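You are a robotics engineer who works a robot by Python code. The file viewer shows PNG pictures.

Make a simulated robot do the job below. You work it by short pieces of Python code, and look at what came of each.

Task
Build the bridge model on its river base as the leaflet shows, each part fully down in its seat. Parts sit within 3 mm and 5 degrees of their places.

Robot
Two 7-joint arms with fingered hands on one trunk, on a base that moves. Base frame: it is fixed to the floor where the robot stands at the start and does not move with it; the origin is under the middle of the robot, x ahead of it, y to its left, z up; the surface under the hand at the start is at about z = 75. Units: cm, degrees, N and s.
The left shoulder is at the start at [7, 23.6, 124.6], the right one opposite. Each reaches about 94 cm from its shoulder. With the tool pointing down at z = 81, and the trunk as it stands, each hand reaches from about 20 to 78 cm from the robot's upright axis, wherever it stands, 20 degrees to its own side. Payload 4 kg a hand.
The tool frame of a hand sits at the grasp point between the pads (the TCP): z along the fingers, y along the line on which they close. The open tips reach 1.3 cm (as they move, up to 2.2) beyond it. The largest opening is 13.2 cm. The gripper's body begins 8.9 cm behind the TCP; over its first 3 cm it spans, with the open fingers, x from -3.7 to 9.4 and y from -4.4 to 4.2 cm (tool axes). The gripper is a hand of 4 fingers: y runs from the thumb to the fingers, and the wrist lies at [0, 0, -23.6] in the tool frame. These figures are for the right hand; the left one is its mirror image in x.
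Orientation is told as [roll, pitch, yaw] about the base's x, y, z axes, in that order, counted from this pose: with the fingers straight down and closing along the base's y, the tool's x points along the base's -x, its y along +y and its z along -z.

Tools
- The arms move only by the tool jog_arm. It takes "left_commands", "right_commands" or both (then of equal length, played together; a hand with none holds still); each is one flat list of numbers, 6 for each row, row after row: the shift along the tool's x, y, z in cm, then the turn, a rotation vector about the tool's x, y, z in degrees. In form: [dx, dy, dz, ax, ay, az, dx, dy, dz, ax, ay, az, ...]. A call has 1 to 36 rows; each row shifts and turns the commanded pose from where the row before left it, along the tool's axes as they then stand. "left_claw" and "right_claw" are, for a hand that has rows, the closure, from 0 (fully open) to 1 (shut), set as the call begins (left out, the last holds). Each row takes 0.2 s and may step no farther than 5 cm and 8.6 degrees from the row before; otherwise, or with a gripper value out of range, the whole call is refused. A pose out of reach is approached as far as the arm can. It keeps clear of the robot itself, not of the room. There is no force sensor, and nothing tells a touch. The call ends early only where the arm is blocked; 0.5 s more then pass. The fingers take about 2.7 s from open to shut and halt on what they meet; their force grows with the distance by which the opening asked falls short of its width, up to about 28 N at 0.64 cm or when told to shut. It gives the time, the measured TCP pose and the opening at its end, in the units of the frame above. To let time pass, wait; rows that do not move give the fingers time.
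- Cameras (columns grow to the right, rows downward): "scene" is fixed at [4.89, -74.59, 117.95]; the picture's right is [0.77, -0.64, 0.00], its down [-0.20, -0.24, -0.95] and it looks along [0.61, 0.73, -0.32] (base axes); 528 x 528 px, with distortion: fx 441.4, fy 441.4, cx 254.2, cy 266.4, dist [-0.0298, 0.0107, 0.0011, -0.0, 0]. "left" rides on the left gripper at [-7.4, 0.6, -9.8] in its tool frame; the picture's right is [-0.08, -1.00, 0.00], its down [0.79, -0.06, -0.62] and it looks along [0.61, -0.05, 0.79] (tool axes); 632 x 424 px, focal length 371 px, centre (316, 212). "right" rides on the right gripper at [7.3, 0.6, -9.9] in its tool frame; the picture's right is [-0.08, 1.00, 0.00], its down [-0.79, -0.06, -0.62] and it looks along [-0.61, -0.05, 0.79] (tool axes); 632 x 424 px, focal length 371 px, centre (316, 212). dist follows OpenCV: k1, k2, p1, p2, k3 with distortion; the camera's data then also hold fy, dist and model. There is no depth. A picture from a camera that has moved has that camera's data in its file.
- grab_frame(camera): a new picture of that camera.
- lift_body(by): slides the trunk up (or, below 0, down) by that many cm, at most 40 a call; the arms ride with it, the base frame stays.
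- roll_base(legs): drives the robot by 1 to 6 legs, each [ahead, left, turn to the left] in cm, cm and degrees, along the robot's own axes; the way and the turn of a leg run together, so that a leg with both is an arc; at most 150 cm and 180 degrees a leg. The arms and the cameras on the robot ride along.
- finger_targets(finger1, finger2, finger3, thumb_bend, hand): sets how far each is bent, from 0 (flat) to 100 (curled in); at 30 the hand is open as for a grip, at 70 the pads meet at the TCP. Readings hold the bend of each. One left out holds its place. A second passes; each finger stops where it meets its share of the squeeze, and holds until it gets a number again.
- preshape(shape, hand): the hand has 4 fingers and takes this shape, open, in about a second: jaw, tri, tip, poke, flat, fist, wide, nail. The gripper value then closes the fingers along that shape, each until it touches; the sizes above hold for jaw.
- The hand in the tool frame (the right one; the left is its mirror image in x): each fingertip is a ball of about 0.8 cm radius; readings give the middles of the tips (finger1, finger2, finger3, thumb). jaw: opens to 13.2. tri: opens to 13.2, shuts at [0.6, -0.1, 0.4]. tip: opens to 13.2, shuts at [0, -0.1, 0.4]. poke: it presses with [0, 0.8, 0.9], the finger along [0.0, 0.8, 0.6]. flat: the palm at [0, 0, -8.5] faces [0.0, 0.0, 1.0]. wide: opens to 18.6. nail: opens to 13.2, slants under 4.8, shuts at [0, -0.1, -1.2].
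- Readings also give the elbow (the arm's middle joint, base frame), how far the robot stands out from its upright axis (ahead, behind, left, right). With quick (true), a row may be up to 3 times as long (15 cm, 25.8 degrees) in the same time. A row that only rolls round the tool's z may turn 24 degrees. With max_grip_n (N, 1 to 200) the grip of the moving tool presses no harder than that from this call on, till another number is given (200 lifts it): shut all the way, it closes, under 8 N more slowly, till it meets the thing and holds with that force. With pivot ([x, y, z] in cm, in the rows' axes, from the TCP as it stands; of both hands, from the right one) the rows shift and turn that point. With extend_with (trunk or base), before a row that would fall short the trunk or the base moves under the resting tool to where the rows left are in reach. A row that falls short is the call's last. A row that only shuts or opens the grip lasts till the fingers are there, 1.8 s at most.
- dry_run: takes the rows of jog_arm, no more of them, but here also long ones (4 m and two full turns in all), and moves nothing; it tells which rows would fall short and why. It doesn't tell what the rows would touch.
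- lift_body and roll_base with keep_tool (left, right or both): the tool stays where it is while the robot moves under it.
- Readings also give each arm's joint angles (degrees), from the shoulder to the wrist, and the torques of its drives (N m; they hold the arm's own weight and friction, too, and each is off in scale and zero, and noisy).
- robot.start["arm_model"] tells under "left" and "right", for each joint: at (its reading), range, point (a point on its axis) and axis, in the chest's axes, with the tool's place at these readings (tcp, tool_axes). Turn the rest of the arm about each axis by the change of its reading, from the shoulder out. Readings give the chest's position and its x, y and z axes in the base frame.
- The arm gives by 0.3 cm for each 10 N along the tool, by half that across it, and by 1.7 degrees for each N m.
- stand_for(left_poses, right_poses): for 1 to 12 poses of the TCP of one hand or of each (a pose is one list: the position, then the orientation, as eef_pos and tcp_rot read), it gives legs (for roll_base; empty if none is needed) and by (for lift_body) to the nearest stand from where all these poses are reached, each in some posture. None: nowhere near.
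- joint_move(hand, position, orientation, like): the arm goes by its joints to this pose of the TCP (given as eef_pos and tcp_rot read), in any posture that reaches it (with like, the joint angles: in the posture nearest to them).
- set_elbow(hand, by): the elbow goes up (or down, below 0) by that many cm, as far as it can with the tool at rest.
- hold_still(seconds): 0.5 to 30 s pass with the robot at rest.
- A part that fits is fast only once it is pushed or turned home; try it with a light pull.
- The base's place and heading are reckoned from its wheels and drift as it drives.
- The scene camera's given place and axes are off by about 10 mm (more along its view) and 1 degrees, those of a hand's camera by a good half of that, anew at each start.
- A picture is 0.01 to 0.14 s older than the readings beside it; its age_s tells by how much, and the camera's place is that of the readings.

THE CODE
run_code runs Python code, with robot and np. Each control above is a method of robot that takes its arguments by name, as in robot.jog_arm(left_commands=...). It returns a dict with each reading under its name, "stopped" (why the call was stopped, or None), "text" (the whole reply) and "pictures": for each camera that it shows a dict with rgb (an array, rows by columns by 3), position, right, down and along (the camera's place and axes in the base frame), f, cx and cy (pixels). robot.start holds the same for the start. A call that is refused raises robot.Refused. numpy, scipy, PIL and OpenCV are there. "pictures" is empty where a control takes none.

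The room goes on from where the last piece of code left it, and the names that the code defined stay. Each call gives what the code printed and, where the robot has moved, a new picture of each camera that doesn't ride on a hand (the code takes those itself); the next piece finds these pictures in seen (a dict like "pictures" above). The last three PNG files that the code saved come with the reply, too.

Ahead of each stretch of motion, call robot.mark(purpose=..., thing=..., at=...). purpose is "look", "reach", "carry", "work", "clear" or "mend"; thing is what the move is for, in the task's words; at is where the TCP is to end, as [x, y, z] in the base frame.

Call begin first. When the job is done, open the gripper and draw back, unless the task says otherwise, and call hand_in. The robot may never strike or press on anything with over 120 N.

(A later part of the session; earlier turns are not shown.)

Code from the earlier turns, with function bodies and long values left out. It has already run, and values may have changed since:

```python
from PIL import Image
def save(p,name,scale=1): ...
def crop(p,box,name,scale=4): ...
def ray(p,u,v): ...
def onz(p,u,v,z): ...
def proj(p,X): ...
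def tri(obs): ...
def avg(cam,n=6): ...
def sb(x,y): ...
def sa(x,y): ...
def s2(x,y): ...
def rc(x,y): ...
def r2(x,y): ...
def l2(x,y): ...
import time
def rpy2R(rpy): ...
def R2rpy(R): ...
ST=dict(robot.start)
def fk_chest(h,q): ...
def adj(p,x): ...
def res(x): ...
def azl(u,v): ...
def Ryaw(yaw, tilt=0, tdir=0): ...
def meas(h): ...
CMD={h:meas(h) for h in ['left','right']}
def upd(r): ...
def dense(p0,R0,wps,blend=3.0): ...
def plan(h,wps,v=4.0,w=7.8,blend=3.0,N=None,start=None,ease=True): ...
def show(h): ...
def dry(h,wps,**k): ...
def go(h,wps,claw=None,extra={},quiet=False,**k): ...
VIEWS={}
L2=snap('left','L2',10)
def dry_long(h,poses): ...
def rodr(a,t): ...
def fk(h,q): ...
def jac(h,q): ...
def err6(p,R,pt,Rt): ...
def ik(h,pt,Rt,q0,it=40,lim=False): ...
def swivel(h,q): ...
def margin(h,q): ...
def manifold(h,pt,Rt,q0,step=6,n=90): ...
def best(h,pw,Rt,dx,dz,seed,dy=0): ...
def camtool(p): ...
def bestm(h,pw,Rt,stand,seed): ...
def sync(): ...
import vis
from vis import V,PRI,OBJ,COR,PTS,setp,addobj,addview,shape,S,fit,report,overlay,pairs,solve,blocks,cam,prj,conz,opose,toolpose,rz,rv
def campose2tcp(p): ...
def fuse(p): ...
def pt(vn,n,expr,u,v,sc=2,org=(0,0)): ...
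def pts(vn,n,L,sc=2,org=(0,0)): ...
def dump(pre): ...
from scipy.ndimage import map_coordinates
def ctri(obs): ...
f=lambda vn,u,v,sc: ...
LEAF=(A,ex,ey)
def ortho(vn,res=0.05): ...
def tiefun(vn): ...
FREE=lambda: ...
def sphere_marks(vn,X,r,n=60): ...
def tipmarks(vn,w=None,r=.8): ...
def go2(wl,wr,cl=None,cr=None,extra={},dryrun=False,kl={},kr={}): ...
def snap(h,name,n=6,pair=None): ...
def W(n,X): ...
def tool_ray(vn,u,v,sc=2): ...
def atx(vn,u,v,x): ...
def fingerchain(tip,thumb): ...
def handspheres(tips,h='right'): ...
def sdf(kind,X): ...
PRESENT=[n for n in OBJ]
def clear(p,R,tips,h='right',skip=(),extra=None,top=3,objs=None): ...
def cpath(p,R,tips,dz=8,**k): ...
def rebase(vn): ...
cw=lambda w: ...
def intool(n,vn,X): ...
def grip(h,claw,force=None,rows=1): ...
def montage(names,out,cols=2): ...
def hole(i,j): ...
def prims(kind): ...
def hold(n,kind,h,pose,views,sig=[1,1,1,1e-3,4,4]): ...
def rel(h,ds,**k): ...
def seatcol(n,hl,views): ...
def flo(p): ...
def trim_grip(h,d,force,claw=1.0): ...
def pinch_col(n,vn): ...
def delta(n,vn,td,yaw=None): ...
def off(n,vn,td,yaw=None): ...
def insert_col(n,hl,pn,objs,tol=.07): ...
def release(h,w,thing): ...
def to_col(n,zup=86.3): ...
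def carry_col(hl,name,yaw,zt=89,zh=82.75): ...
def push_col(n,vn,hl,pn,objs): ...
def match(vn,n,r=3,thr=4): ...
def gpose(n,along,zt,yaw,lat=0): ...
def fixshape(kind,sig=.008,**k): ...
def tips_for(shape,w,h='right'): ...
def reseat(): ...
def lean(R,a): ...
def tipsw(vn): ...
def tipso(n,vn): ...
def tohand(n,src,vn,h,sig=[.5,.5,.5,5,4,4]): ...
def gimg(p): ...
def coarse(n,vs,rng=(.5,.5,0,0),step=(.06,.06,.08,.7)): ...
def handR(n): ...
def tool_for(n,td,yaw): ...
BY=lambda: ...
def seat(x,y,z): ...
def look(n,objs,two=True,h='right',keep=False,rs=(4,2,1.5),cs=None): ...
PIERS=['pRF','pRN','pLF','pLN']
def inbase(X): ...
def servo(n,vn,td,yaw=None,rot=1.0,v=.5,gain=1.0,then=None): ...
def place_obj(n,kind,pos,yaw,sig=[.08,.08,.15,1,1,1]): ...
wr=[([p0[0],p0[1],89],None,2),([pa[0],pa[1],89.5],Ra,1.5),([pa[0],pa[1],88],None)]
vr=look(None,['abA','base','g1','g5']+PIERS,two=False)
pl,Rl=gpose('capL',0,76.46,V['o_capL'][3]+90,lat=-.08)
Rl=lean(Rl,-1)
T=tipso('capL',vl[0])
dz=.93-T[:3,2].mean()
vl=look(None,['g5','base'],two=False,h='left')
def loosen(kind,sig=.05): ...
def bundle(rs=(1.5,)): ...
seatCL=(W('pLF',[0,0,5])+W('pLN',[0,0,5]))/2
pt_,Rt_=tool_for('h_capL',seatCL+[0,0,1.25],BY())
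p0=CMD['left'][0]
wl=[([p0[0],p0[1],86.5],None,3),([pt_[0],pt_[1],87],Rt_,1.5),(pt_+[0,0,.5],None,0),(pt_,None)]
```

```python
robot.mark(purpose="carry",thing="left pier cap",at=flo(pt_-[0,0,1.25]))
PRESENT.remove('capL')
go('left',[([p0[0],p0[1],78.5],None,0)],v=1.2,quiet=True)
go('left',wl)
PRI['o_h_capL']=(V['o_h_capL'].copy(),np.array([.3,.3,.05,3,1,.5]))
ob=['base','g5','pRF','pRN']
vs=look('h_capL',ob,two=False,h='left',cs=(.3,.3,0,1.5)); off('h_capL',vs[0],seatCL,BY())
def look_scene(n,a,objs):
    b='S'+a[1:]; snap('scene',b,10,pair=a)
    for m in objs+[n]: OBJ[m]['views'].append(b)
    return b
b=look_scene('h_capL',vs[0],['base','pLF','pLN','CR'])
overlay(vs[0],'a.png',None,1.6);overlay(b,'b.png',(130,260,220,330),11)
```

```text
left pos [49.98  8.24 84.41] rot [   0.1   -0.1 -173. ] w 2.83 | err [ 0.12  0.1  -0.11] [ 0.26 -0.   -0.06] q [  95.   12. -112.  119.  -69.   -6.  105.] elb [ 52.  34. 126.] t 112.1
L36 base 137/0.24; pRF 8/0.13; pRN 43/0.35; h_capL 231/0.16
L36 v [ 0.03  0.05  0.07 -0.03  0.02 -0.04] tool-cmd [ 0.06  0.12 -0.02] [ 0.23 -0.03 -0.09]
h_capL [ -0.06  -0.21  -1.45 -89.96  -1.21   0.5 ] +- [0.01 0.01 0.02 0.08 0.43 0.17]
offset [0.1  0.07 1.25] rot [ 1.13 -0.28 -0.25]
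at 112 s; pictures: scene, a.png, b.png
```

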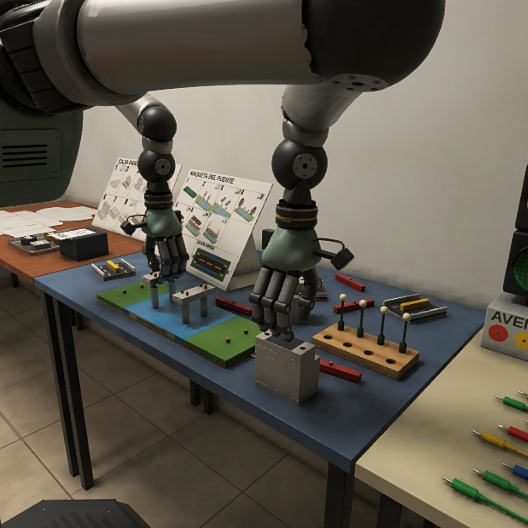

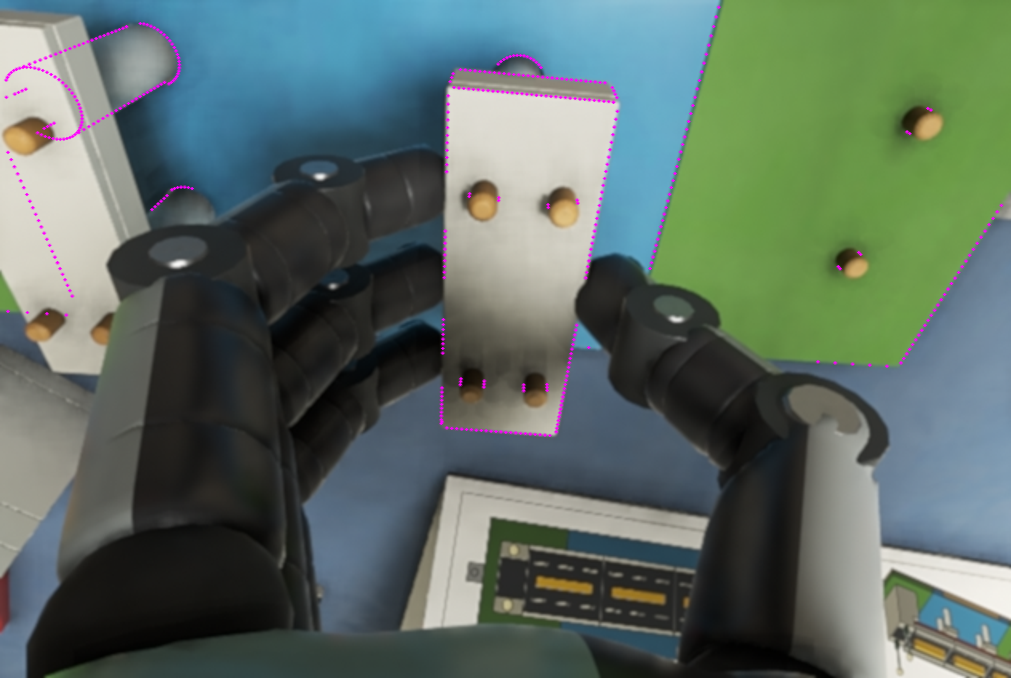

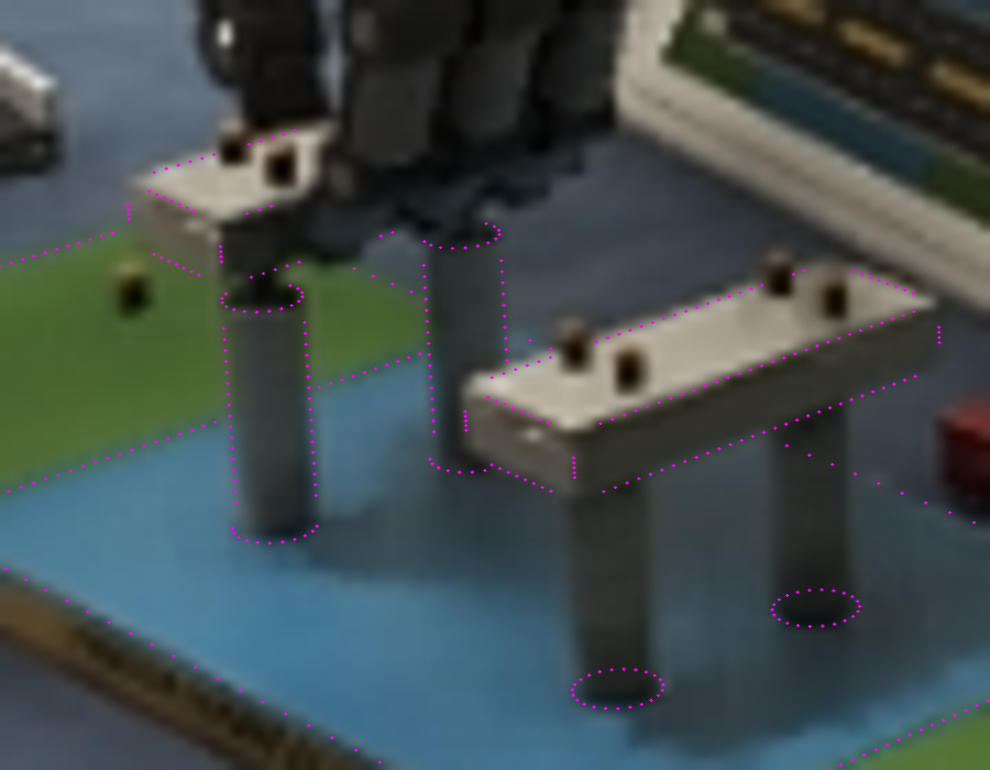

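```python
for n in ['CR','pLN','pLF']: OBJ[n]['views']+=vs
for n in ['pRF','pRN']: OBJ[n]['views'].append(b)
vv=vs+[b]
fit(pairs(vv),['v_'+vs[0],'o_h_capL','o_CR'],rs=(3,2,1.5)); report(pairs(vv)); print(V['o_h_capL'],inbase(W('CR',[0,0,0])),V['o_CR']); e,r=off('h_capL',vs[0],seatCL,BY())
servo('h_capL',vs[0],seatCL+[0,0,.95],BY(),rot=.6,gain=.8)
ob=['base','CR']+PIERS
vs=look('h_capL',ob,two=False,h='left'); e,r=off('h_capL',vs[0],seatCL,BY())
if np.hypot(*e[:2])<.12:
    print(ST['left_joint torques'])
    rel('left',[np.array([-e[0]*.7,-e[1]*.7,-.15]),np.array([0,0,-(e[2]+.07)])],v=.3)
    print(ST['left_joint torques'])
    PRI['o_h_capL'][1][2]=.3
    vs=look('h_capL',ob,two=False,h='left',cs=(.2,.2,.3,1.5)); e,r=off('h_capL',vs[0],seatCL,BY())
    b=look_scene('h_capL',vs[0],ob); overlay(b,'b.png',(130,260,220,330),11)
```

```text
L36 base 136/0.20; pRF 7/0.19; pRN 27/0.21; CR 126/0.07; h_capL 232/0.13
S36 base 184/0.19; pRF 14/0.24; pRN 15/0.25; pLF 19/0.10; pLN 23/0.25; CR 54/0.09; h_capL 19/0.24
[ -0.05  -0.21  -1.45 -89.95  -1.2    0.43] [-5.55  0.02  5.06] [51.17 -2.55  6.82 97.23 -0.61 -0.01]
offset [0.09 0.07 1.24] rot [ 1.12 -0.23 -0.26]
servo d [-0.07 -0.06 -0.29] rot [-0.67  0.14  0.16]
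L37 base 125/0.13; pRN 29/0.24; CR 123/0.07; h_capL 227/0.15
L37 v [-0.07 -0.02  0.03  0.03  0.01 -0.08] tool-cmd [ 0.02  0.12 -0.03] [ 0.24 -0.14 -0.27]
h_capL [ -0.06  -0.21  -1.45 -89.95  -1.16   0.5 ] +- [0.01 0.01 0.02 0.08 0.43 0.17]
offset [-0.01  0.01  0.94] rot [ 0.42 -0.26 -0.26]
[24.3, 0.75, 6.43, 0.22, 0.1, -0.21, -0.12]
left pos [49.87  8.14 83.18] rot [   0.8   -0.1 -172.5] w 2.83 | err [0.07 0.05 0.11] [ 0.24 -0.23  0.29] q [  94.   12. -113.  118.  -68.   -7.  104.] elb [ 52.  34. 126.] t 114.2
[21.83, 0.77, 5.75, 0.84, -0.11, -0.07, -0.07]
L38 base 106/0.14; pRN 31/0.23; CR 102/0.06; h_capL 235/0.16
L38 v [-0.04  0.03  0.06 -0.05 -0.02 -0.1 ] tool-cmd [0.07 0.08 0.15] [ 0.16 -0.26  0.12]
h_capL [ -0.06  -0.22  -1.39 -90.09  -1.23   0.45] +- [0.01 0.01 0.02 0.08 0.42 0.17]
offset [ 0.05 -0.04  0.03] rot [ 0.4  -0.32 -0.01]
at 114 s; pictures: scene, b.png
```

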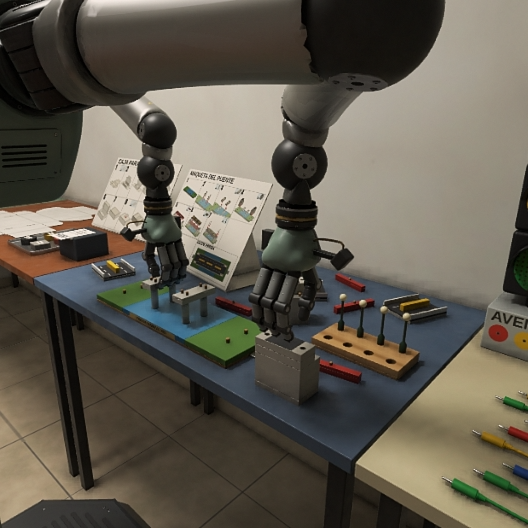

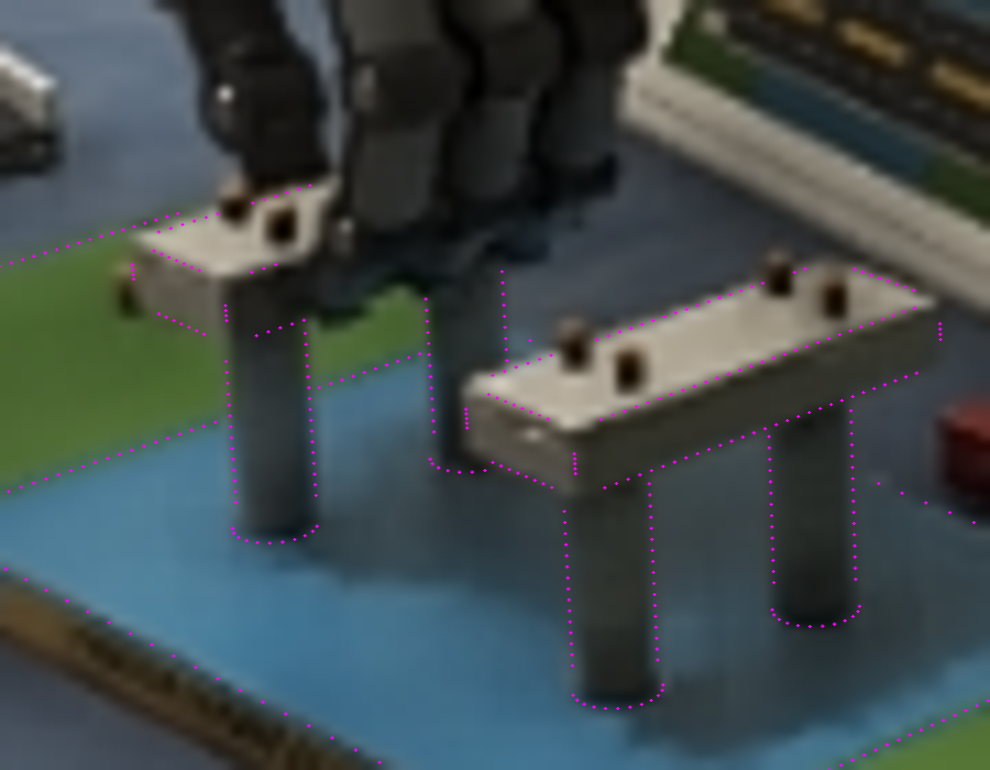

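```python
t,R=opose('h_capL',vs[0]); place_obj('CL','cap',[t[0],t[1],t[2]],BY())
release('left',4.6,'left pier cap')
pa=W('abA',[-.83-.25,-1.0,9.06-1.2+.5]); Ra=Ryaw(V['o_abA'][3]+90)
rebase(vr[0])
print(cpath(pa,Ra,VIEWS[vr[0]]['tips']))
p0=CMD['left'][0]
wl=[([p0[0],p0[1],88.5],None,2),([52,25,92],Ryaw(142,10,-83),4),([54,41,91],Ryaw(97,22,-83))]
wr=[([pa[0],pa[1],86],Ra,1),(pa,None)]
robot.mark(purpose="reach",thing="right abutment",at=flo(pa))
go2(wl,wr,cl=0.0)
vr=look(None,['abA','base','g1','g5','CR']+PIERS,two=False); print(tipso('abA',vr[0]))
vl=look(None,['base','g5','abB','CR','dL']+PIERS,two=False,h='left')
OBJ['CL']['views']=vl; fit(pairs(vl),['v_'+vl[0],'o_CL'],rs=(2,1.5)); print(inbase(W('CL',[0,0,0])),V['o_CL'])
overlay(vl[0],'a.png',None,1.8);overlay(vr[0],'b.png',None,1.5)
```

```text
left pos [49.82  8.25 82.95] rot [   0.8   -0.2 -172.4] w 4.49 | err [ 0.02  0.16 -0.12] [ 0.22 -0.13  0.39] q [  94.   12. -113.  118.  -68.   -7.  104.] elb [ 52.  35. 125.] t 115.5
[[-2.26, 3.02, 0.47], [0.01, 3.15, 0.5], [2.29, 3.04, 0.45], [-0.04, -3.32, 0.38]] [56.0, 56.0, 56.0, 56.0]
rebase right [-0.03  0.05 -0.07] [ 0.5  -0.11 -0.27]
[('abA', 0.39), ('table', 7.0), ('g1', 7.42)]
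left pos [53.95 41.13 90.98] rot [-0.4 22.1 97.2] w 13.18 | err [-0.05  0.13 -0.02] [-0.05 -0.38  0.35] q [ 113.   76. -124.  111.  -63.   19.  -53.] elb [ 25.  60. 127.] t 119.5
right pos [ 49.34 -32.3   83.21] rot [ 0.2  0.3 99. ] w 5.31 | err [-0.05  0.05 -0.19] [-0.33  0.15 -0.2 ] q [ 106.   85. -130.  133.  -72.  -15.  -46.] elb [ 34. -54. 124.] t 119.5
R39 base 118/0.22; abA 529/0.31; g1 159/0.09; g5 2/0.15
R39 v [ 0.06  0.05  0.08  0.06 -0.02  0.  ] tool-cmd [ 0.   -0.02 -0.08] [-0.25  0.13 -0.17]
[[-4.6  -3.23  7.81]
 [-4.64 -1.03  7.77]
 [-4.58  1.32  7.7 ]
 [ 2.48 -0.99  7.91]]
L40 base 278/0.15; abB 147/0.32; g5 46/0.19; dL 180/0.23; pRF 11/0.74; pRN 7/0.24; pLF 28/0.27; pLN 28/0.14; CR 95/0.19
L40 v [-0.02 -0.11  0.   -0.01  0.08 -0.02] tool-cmd [-0.06  0.02  0.01] [-0.11 -0.26  0.22]
[ 5.41 -0.07  5.05] [49.87  8.33  6.81 96.47 -0.72  0.27]
at 120 s; pictures: scene, a.png, b.png
```

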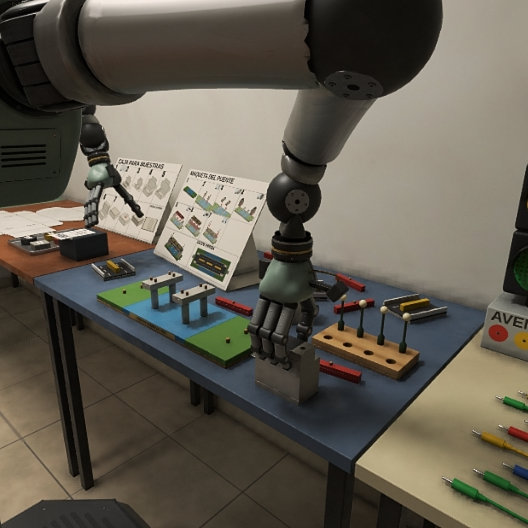

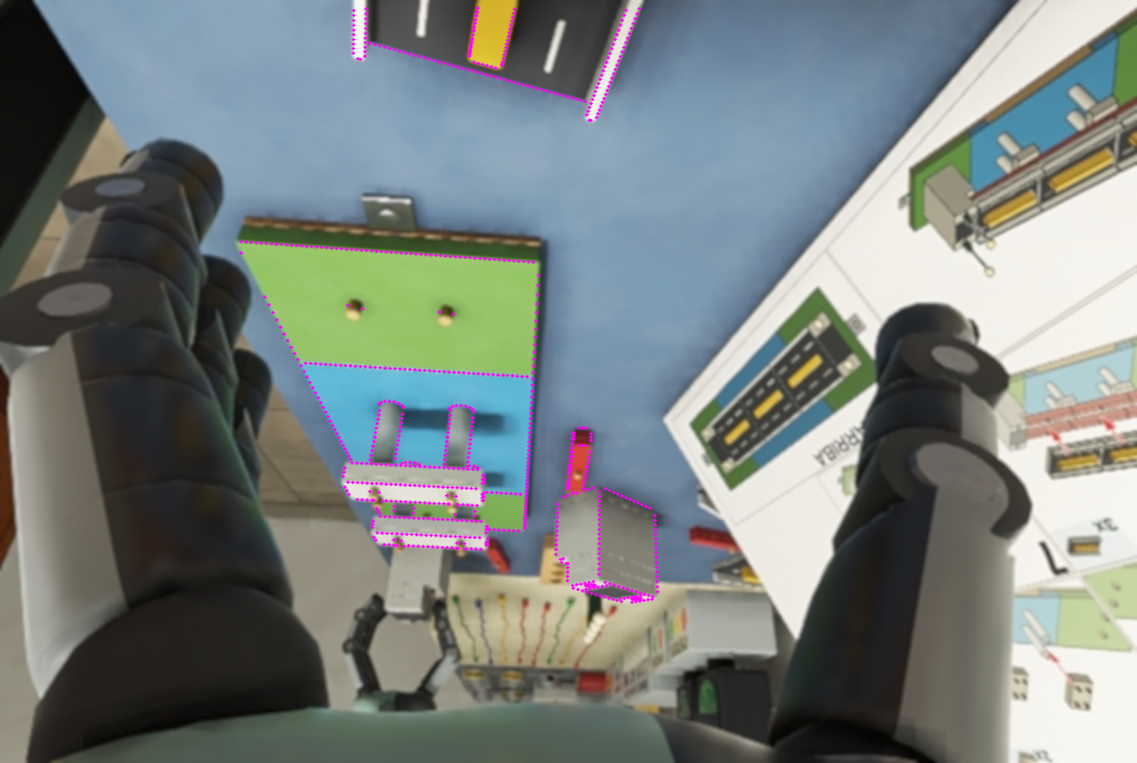

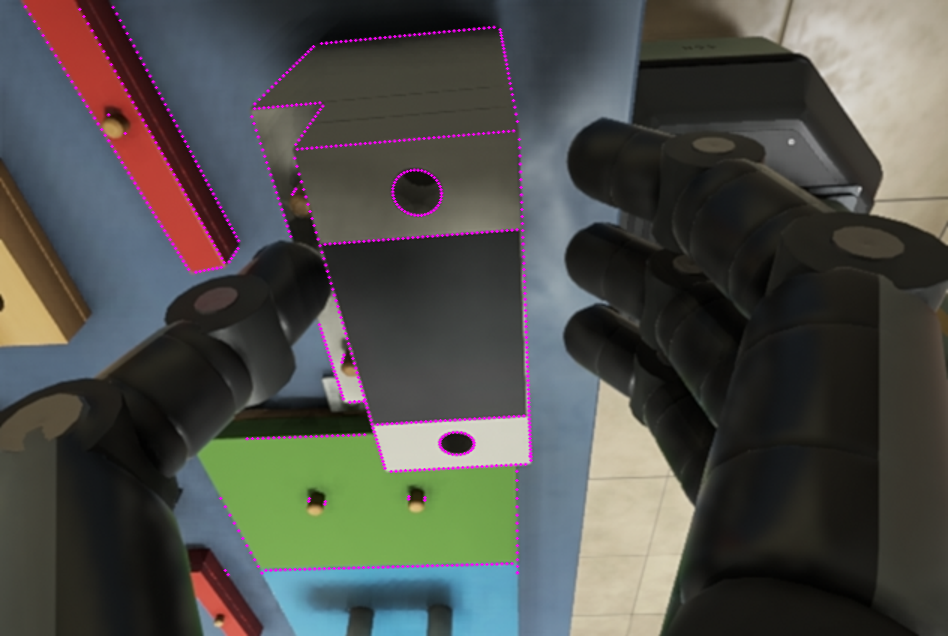

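```python
grip('right',1.0,20)
vr=look(None,['base','g1'],two=False)
tohand('h_abA','abA',vr[0],'right',sig=[.5,.5,.1,5,3,1]); OBJ['h_abA']['views']=vr
coarse('h_abA',vr,(.2,.5,0,2)); fit(pairs(vr,['h_abA']),['o_h_abA'],rs=(4,3,2,1.5)); print(V['o_h_abA'],vis.COV['o_h_abA']); report(pairs(vr)); print(tipso('h_abA',vr[0]),opose('h_abA',vr[0]),opose('abA')[0])
overlay(vr[0],'a.png',(100,0,500,330),2.5)
# leaflet top view, rectified
A_,ex_,ey_=LEAF; n0=np.cross(ex_,ey_); l=V['leaf']; 
def leafpt(a,b):
    return A_+a[...,None]*ex_+b[...,None]*ey_+n0*(l[0]-(a[...,None]-20)*l[1]/50-(b[...,None]-15)*l[2]/50)
a,b=np.meshgrid(np.arange(21,0,-.0125),np.arange(8.5,1,-.0125)); uv=prj(cam('L2'),leafpt(a,b))
im=np.stack([map_coordinates(L2['rgb'][...,k].astype(float),[uv[...,1],uv[...,0]],order=3) for k in range(3)],-1)
Image.fromarray(np.clip(im,0,255).astype(np.uint8)).save('b.png')
```

```text
right pos [ 49.35 -32.31  83.18] rot [ 0.2  0.3 99. ] w 3.48 | err [-0.04  0.04 -0.22] [-0.33  0.15 -0.2 ] q [ 106.   85. -130.  133.  -72.  -15.  -46.] elb [ 34. -54. 124.] t 121.2
[[2.36, 2.34, 0.5], [-0.05, 2.25, 0.52], [-2.32, 2.32, 0.44], [0.03, -2.9, 0.37]] [61.0, 61.0, 61.0, 58.0]
R41 base 122/0.20; g1 160/0.11
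R41 v [ 0.05  0.05  0.08  0.05 -0.08 -0.02] tool-cmd [-0.   -0.03 -0.11] [-0.26  0.1  -0.19]
in hand from table [  1.07  -1.1   -8.24 -89.81  -0.14  -0.25]
[  1.06  -1.09  -8.23 -89.71  -0.31  -0.27] [0.01 0.01 0.01 0.06 0.1  0.06]
R41 base 122/0.20; g1 160/0.11; h_abA 517/0.28
[[-3.41 -3.37  7.77]
 [-3.31 -0.96  7.73]
 [-3.36  1.31  7.8 ]
 [ 1.84 -1.07  7.86]] (array([ 50.28, -31.2 ,  75.05]), array([[ 0.99, -0.16, -0.  ],
       [ 0.16,  0.99, -0.  ],
       [ 0.  ,  0.  ,  1.  ]])) [ 50.29 -31.19  75.04]
at 121 s; pictures: scene, a.png, b.png
```

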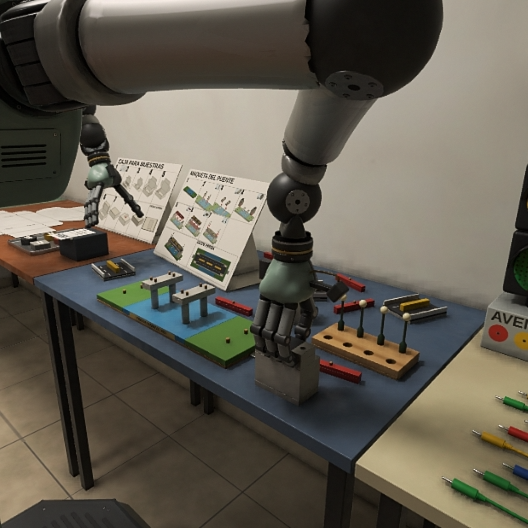

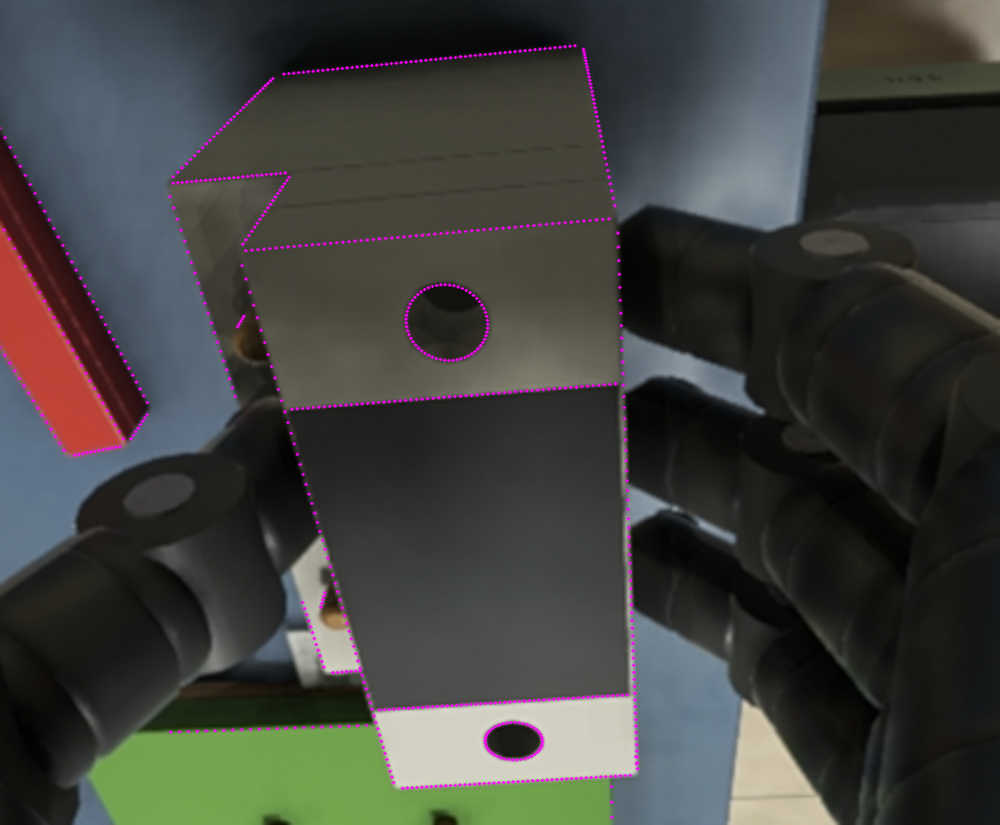

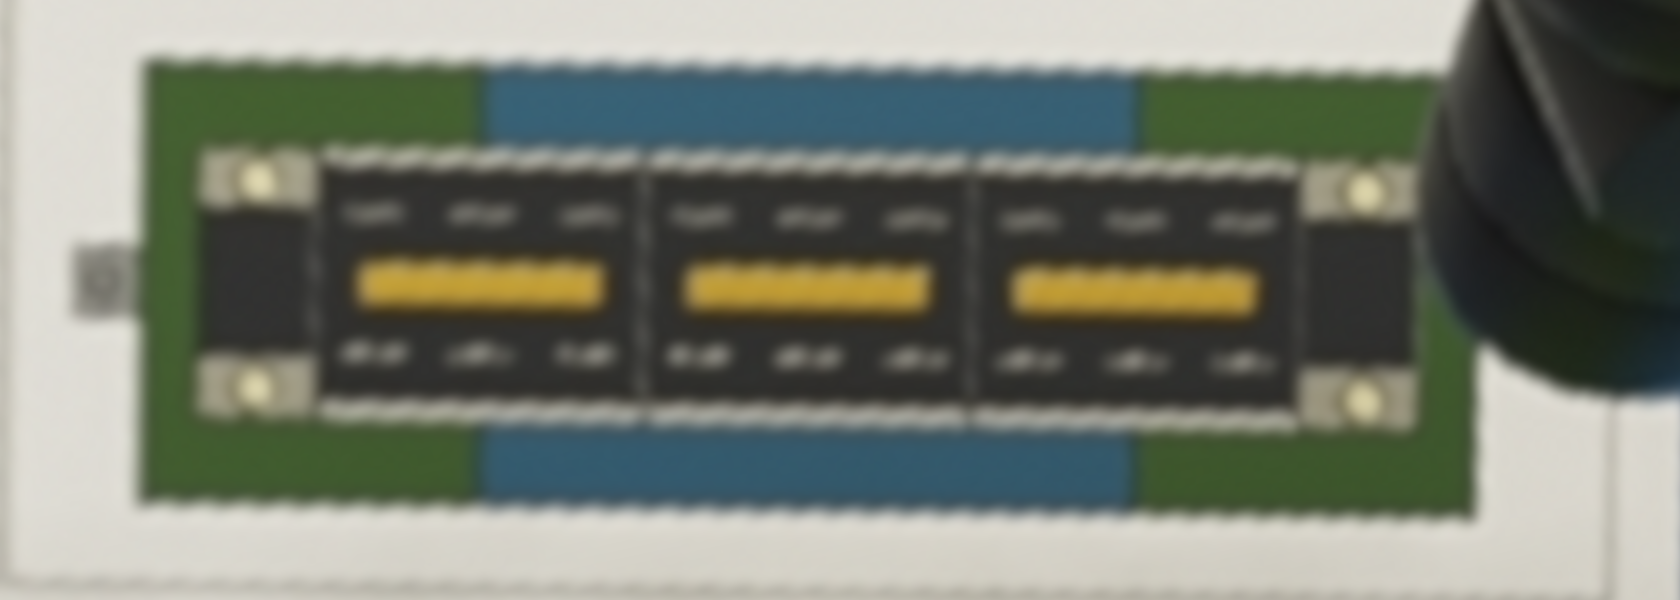

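```python
seatAR=seat(-17.71,0,0); seatAL=seat(17.71,0,0)
pt_,Rt_=tool_for('h_abA',seatAR+[0,0,1.3],BY()); print(pt_,R2rpy(Rt_))
p0=CMD['right'][0]
wr=[([p0[0],p0[1],p0[2]+4.5],None,1.5),([pt_[0],pt_[1],p0[2]+5],Rt_,1.5),(pt_+[0,0,.5],None,0),(pt_,None)]
t=robot.dry_run(right_commands=plan('right',wr)[0].ravel().tolist())['text']; print(t[:200]); assert 'every row' in t
robot.mark(purpose="carry",thing="right abutment",at=flo(pt_-[0,0,1.3]))
PRESENT.remove('abA')
go('right',wr,v=3)
PRI['o_h_abA']=(V['o_h_abA'].copy(),np.array([.3,.3,.1,3,2,2]))
ob=['base','CR','CL']+PIERS
vs=look('h_abA',ob,two=False,cs=(.2,.2,0,1.5)); off('h_abA',vs[0],seatAR,BY())
b=look_scene('h_abA',vs[0],ob)
overlay(vs[0],'a.png',None,1.8);overlay(b,'b.png',(190,270,290,380),9)
```

```text
[ 53.88 -15.52  86.35] [   0.31    0.27 -173.04]
every row is in reach
right fingertips at the last pose, as now bent (base frame): [[56.4, -17.5, 85.7], [54.1, -17.8, 85.7], [51.8, -18.1, 85.7], [53.5, -12.7, 85.9]]
right pos [ 53.81 -15.6   86.14] rot [   0.6    0.1 -173.5] w 3.44 | err [-0.07 -0.08 -0.21] [-0.31  0.13 -0.47] q [ 100.   49. -117.  132.  -72.   -8.  -99.] elb [ 52. -42. 127.] t 124.6
R42 base 97/0.25; pRF 36/0.20; pRN 34/0.27; CR 91/0.16; h_abA 584/0.27
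R42 v [-0.06  0.06 -0.01  0.05  0.03  0.09] tool-cmd [-0.08  0.03 -0.16] [-0.27  0.16 -0.37]
h_abA [  0.98  -1.08  -8.25 -89.83  -0.03   0.36] +- [0.01 0.01 0.01 0.05 0.08 0.04]
offset [-0.01 -0.01  1.12] rot [-0.47 -0.49 -0.49]
at 125 s; pictures: scene, a.png, b.png
```

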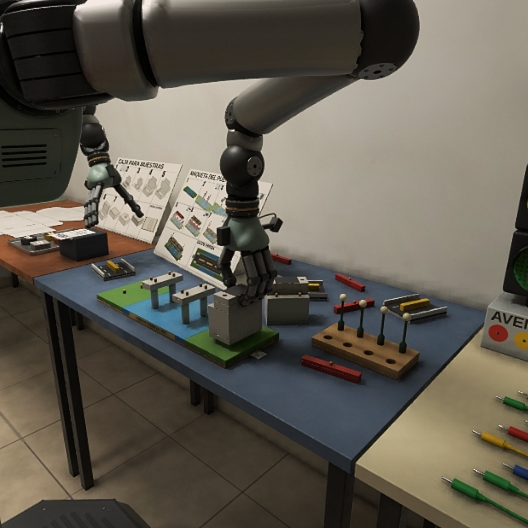

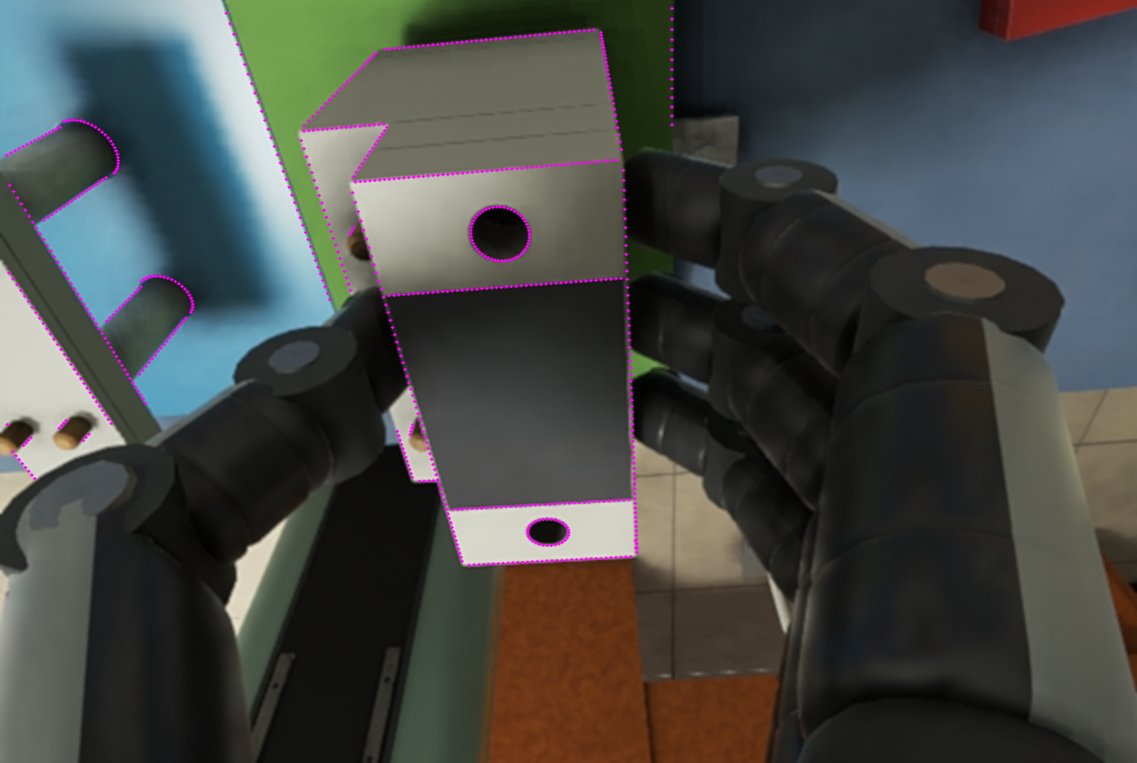

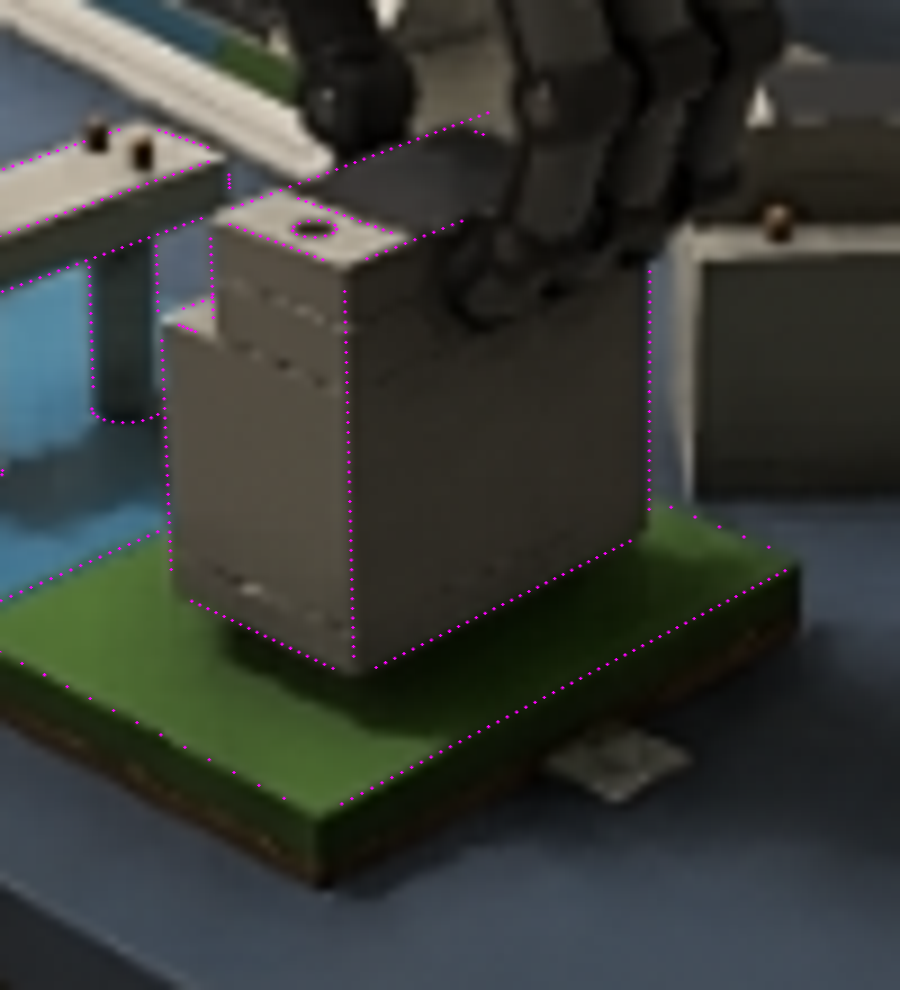

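```python
def lower(n,vs,td,yaw,ob,top,mid,press=.2,scene=False,gain=.8,rot=.7,two=False):
    h=OBJ[n]['hand']; tq0=np.array(ST[h+'_joint torques']); e0=toolpose(vs[0])[0]-CMD[h][0]
    servo(n,vs[0],td+[0,0,top],yaw,rot=rot,gain=gain,v=.3,then=np.array([0,0,mid-top]))
    PRI['o_'+n][1][2]=.3
    vs=look(n,ob,two=two,h=h,cs=(.2,.2,.3,1.5)); e,r=off(n,vs[0],td,yaw); print('dtorque',np.array(ST[h+'_joint torques'])-tq0)
    if e[2]>mid+.17 or np.abs(r[:2]).max()>2.0: print('NOT ENTERED'); return vs,False
    rel(h,[np.array([0,0,-(e[2]+press)])],v=.3,quiet=True)
    vs=look(n,ob,two=two,h=h); e,r=off(n,vs[0],td,yaw); print('dtorque',np.array(ST[h+'_joint torques'])-tq0)
    return vs,e[2]<.12
vs,ok=lower('h_abA',vs,seatAR,BY(),ob,.9,.35)
b=look_scene('h_abA',vs[0],ob);overlay(b,'b.png',(190,270,290,380),8); print(ok)
```

```text
servo d [ 0.01  0.01 -0.22] rot [0.33 0.34 0.35]
R43 base 95/0.19; pRF 34/0.15; pRN 37/0.20; CR 74/0.17; h_abA 586/0.27
R43 v [-0.05  0.03  0.06  0.06  0.05  0.06] tool-cmd [-0.06  0.09 -0.14] [-0.31  0.21 -0.24]
h_abA [  0.98  -1.07  -8.26 -89.82   0.04   0.37] +- [0.01 0.01 0.01 0.05 0.07 0.04]
offset [0.01 0.04 0.37] rot [-0.25 -0.12 -0.  ]
dtorque [ 0.03  0.47 -0.4   0.31  0.04  0.    0.14]
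R44 base 96/0.16; pRF 32/0.14; pRN 39/0.24; CR 58/0.14; h_abA 585/0.28
R44 v [-0.06 -0.05 -0.05 -0.05  0.06  0.09] tool-cmd [-0.01  0.03  0.09] [-0.38  0.19 -0.22]
h_abA [  1.    -1.12  -8.23 -89.83  -0.29   0.22] +- [0.01 0.01 0.01 0.05 0.08 0.05]
offset [0.03 0.02 0.06] rot [-0.01  0.05  0.01]
dtorque [-0.56  1.17 -0.85  0.1   0.18  0.17  0.03]
True
at 127 s; pictures: scene, b.png
```

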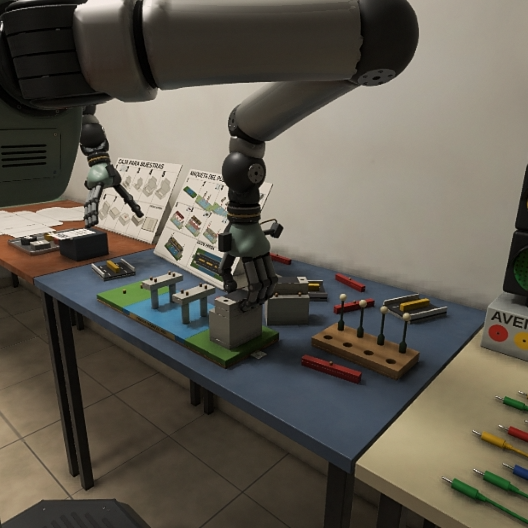

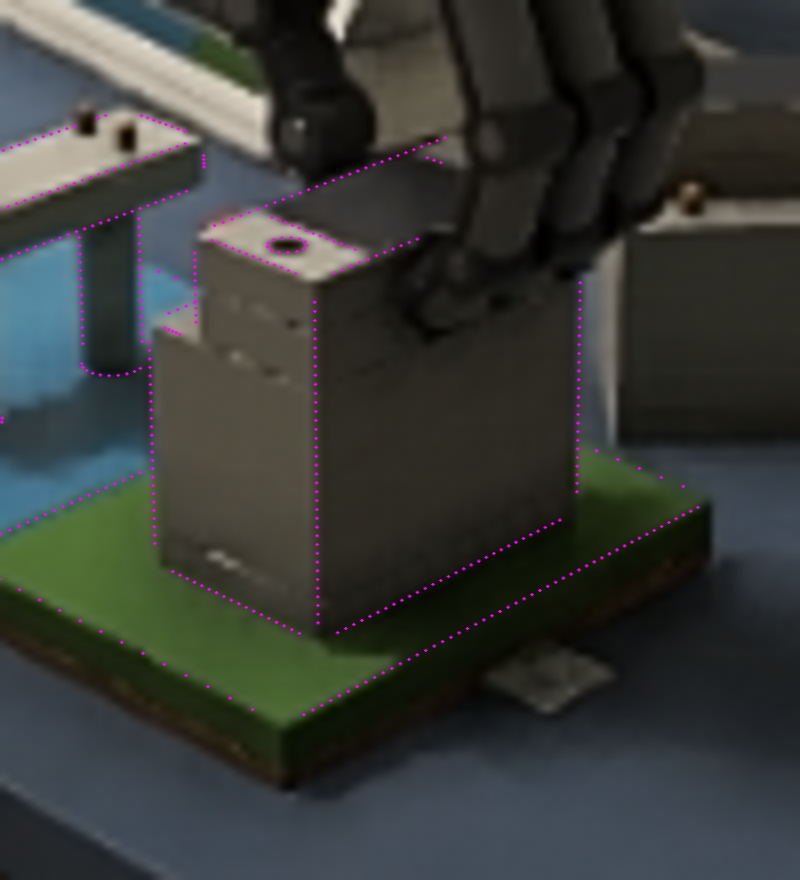

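```python
t,R=opose('h_abA',vs[0]); place_obj('AR','abut',t,BY())
release('right',5.5,'right abutment')
pb=W('abB',[-.83+.25,1.0,9.06-1.1+.5]); Rb=Ryaw(V['o_abB'][3]+270)
print(pb,cpath(pb,Rb,tips_for('jaw',5.4)))
robot.mark(purpose="reach",thing="left abutment",at=flo(pb))
p0=CMD['right'][0]
go('right',[([p0[0],p0[1],89.5],None,2),([pb[0],pb[1],89.5],Rb,2),([pb[0],pb[1],86.5],None)],v=3.5)
vr=look(None,['abB','base','g5','CR','CL','AR']+PIERS,two=False); rebase(vr[0])
go('right',[([pb[0],pb[1],85.8],Rb,.5),(pb,None)],v=1.5)
vr=look(None,['abB','base','g5','CR','CL']+PIERS,two=False); print(tipso('abB',vr[0]))
overlay(vr[0],'a.png',None,1.8)
```

```text
right pos [ 53.93 -15.4   84.78] rot [   0.2   -0.3 -173. ] w 5.52 | err [-0.01  0.16 -0.22] [-0.29  0.23 -0.31] q [  98.   48. -118.  130.  -70.  -10. -102.] elb [ 52. -42. 127.] t 128.1
[[2.32, 3.49, 0.55], [-0.02, 3.48, 0.52], [-2.27, 3.51, 0.48], [0.05, -3.78, 0.29]] [53.0, 54.0, 54.0, 53.0]
[ 69.61 -12.51  83.5 ] [('abB', 0.43), ('AR', 6.35), ('l1', 6.47)]
right pos [ 69.53 -12.49  86.45] rot [  0.3  -0.1 143.8] w 5.5 | err [-0.08  0.02 -0.05] [-0.18  0.26 -0.34] q [  99.   36. -116.   98.  -69.    4.  -76.] elb [ 56. -35. 128.] t 130.6
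R45 base 129/0.15; abB 487/0.30; g5 96/0.22; pRF 34/0.17; pRN 30/0.23; pLF 21/0.17; pLN 5/0.51; CR 99/0.09
R45 v [-0.06  0.04 -0.05  0.09  0.02  0.13] tool-cmd [-0.05  0.1  -0.17] [-0.12  0.33 -0.15]
rebase right [-0.05  0.1  -0.17] [-0.12  0.33 -0.15]
right pos [ 69.71 -12.65  83.45] rot [ -0.1   0.3 144.4] w 5.5 | err [ 0.1  -0.14 -0.05] [-0.09 -0.3   0.26] q [  96.   36. -117.   97.  -66.    2.  -77.] elb [ 55. -35. 127.] t 132.1
R46 base 78/0.13; abB 529/0.31; g5 91/0.20; pRF 38/0.18; pRN 17/0.12
R46 v [-0.05  0.1   0.02 -0.01  0.07  0.04] tool-cmd [ 0.03 -0.04 -0.03] [-0.15 -0.27  0.27]
[[ 2.92  3.39  7.89]
 [ 2.92  1.05  7.91]
 [ 2.96 -1.2   7.94]
 [-4.25  1.05  8.13]]
at 132 s; pictures: scene, a.png
```

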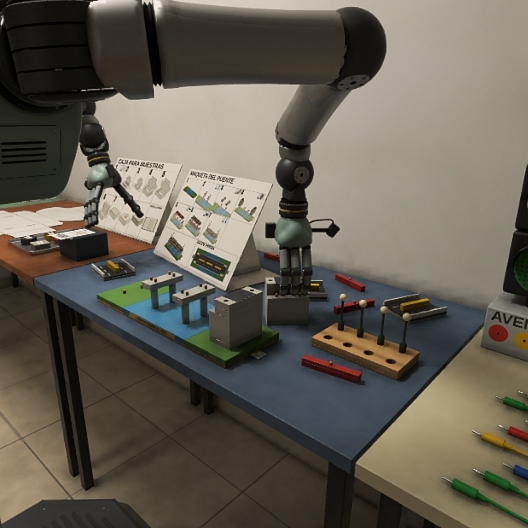

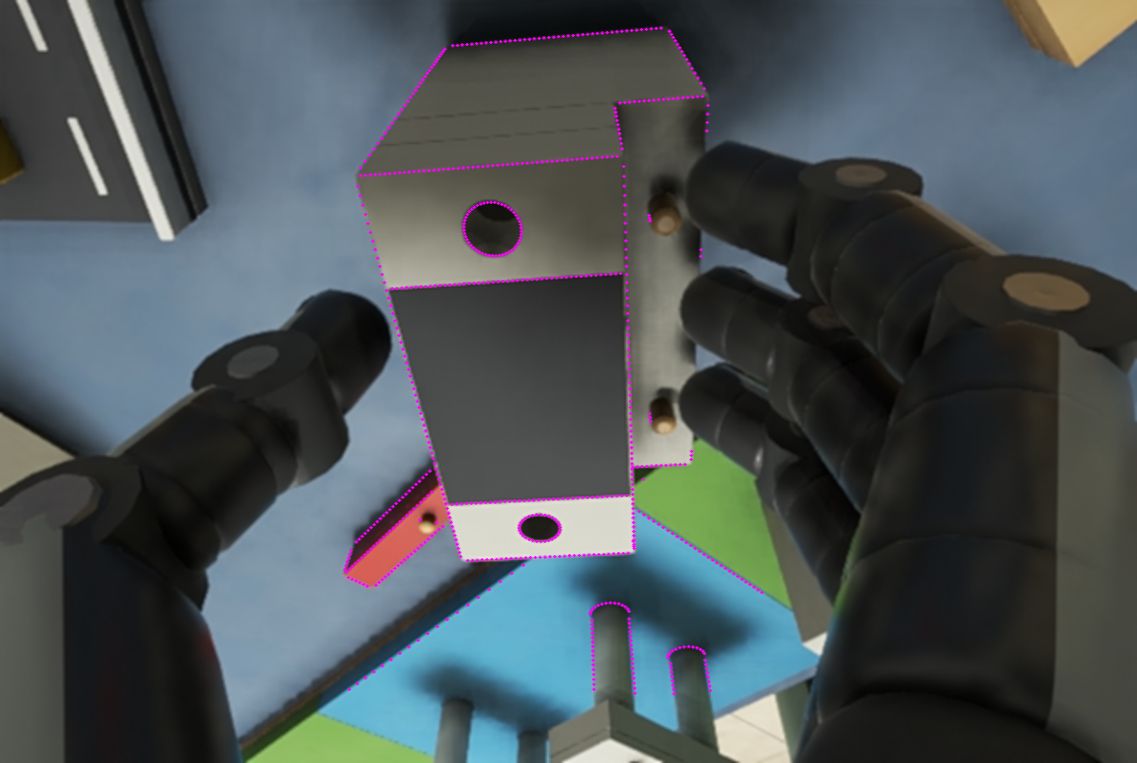

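```python
grip('right',1.0,20)
vr=look(None,['base','g5','pRF','pRN'],two=False)
tohand('h_abB','abB',vr[0],'right',sig=[.5,.5,.1,5,3,1]); OBJ['h_abB']['views']=vr
coarse('h_abB',vr,(.2,.5,0,2)); fit(pairs(vr,['h_abB']),['o_h_abB'],rs=(4,3,2,1.5)); print(V['o_h_abB']); report(pairs(vr)); print(tipso('h_abB',vr[0]),opose('h_abB',vr[0])[0]-opose('abB')[0])
pt_,Rt_=tool_for('h_abB',seatAL+[0,0,1.3],BY()+180); print(pt_,R2rpy(Rt_))
p0=CMD['right'][0]
wr=[([p0[0],p0[1],94],None,3),([pt_[0],pt_[1],94],Rt_,2.5),(pt_+[0,0,.5],None,0),(pt_,None)]
dry('right',wr,v=3.5)
```

```text
right pos [ 69.65 -12.67  83.6 ] rot [  0.    0.3 144.4] w 3.48 | err [ 0.04 -0.16  0.1 ] [-0.18 -0.24  0.26] q [  96.   36. -117.   97.  -66.    2.  -77.] elb [ 56. -35. 126.] t 133.6
[[2.32, 2.24, 0.53], [-0.03, 2.21, 0.56], [-2.34, 2.27, 0.63], [-0.05, -3.01, 0.34]] [61.0, 61.0, 61.0, 57.0]
R47 base 72/0.16; g5 98/0.18; pRF 38/0.13; pRN 17/0.11
R47 v [-0.05 -0.   -0.02 -0.02  0.03  0.02] tool-cmd [ 0.02 -0.16  0.05] [-0.18 -0.25  0.24]
in hand from table [ 1.16  0.45 -8.5  89.76 -0.   -0.31]
[ 1.09  0.51 -8.43 89.84  0.04 -0.34]
R47 base 72/0.16; g5 98/0.18; pRF 38/0.13; pRN 17/0.11; h_abB 520/0.28
[[ 1.73  3.37  7.92]
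 [ 1.71  1.02  7.88]
 [ 1.77 -1.29  7.8 ]
 [-3.51  0.99  8.1 ]] [ 0.02 -0.08  0.07]
[49.23 21.16 86.55] [  -0.04    0.34 -172.58]
18 every row is in reach
right fingertips at the last pose, as now bent (base frame): [[51.8, 19.0, 85.9], [49.5, 18.8, 85.8], [47.2, 18.5, 85.7], [48.8, 24.0, 86.0]]
at 134 s; pictures: scene
```

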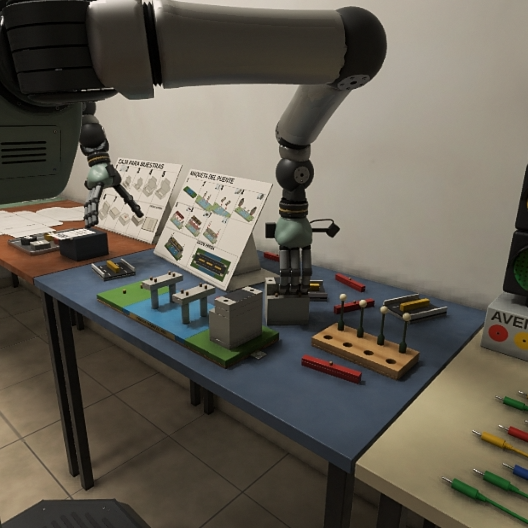

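```python
robot.mark(purpose="carry",thing="left abutment",at=flo(pt_-[0,0,1.3]))
PRESENT.remove('abB')
go('right',wr,v=3.5)
PRI['o_h_abB']=(V['o_h_abB'].copy(),np.array([.3,.3,.1,3,2,2]))
ob=['base','CR','CL','dL','g5']+PIERS
vs=look('h_abB',ob,two=True,cs=(.2,.2,0,1.5)); off('h_abB',vs[0],seatAL,BY()+180)
overlay(vs[0],'a.png',None,1.6);overlay(vs[1],'b.png',(110,100,330,330),4.5)
```

```text
right pos [49.14 20.85 86.38] rot [  -0.1    0.8 -172.4] w 3.47 | err [-0.09 -0.31 -0.17] [ 0.12 -0.45  0.19] q [  99.  -15. -111.   94.  -67.    6.  -72.] elb [ 55.  -5. 128.] t 137.8
R48 base 51/0.26; dL 95/0.31; pLF 29/0.27; CL 87/0.77; h_abB 541/0.26
L48 base 151/0.15; g5 49/0.14; dL 184/0.19; pRF 3/0.54; CR 20/0.20; CL 23/0.28; h_abB 196/0.15
R48 v [-0.07  0.1   0.03 -0.    0.14 -0.09] tool-cmd [-0.09 -0.15 -0.12] [ 0.01 -0.33  0.1 ]
h_abB [ 0.99  0.44 -8.44 89.63 -0.39  0.28] +- [0.01 0.01 0.01 0.06 0.08 0.04]
offset [ 0.06 -0.07  1.17] rot [ 0.52 -0.88 -0.1 ]
at 138 s; pictures: scene, a.png, b.png
```

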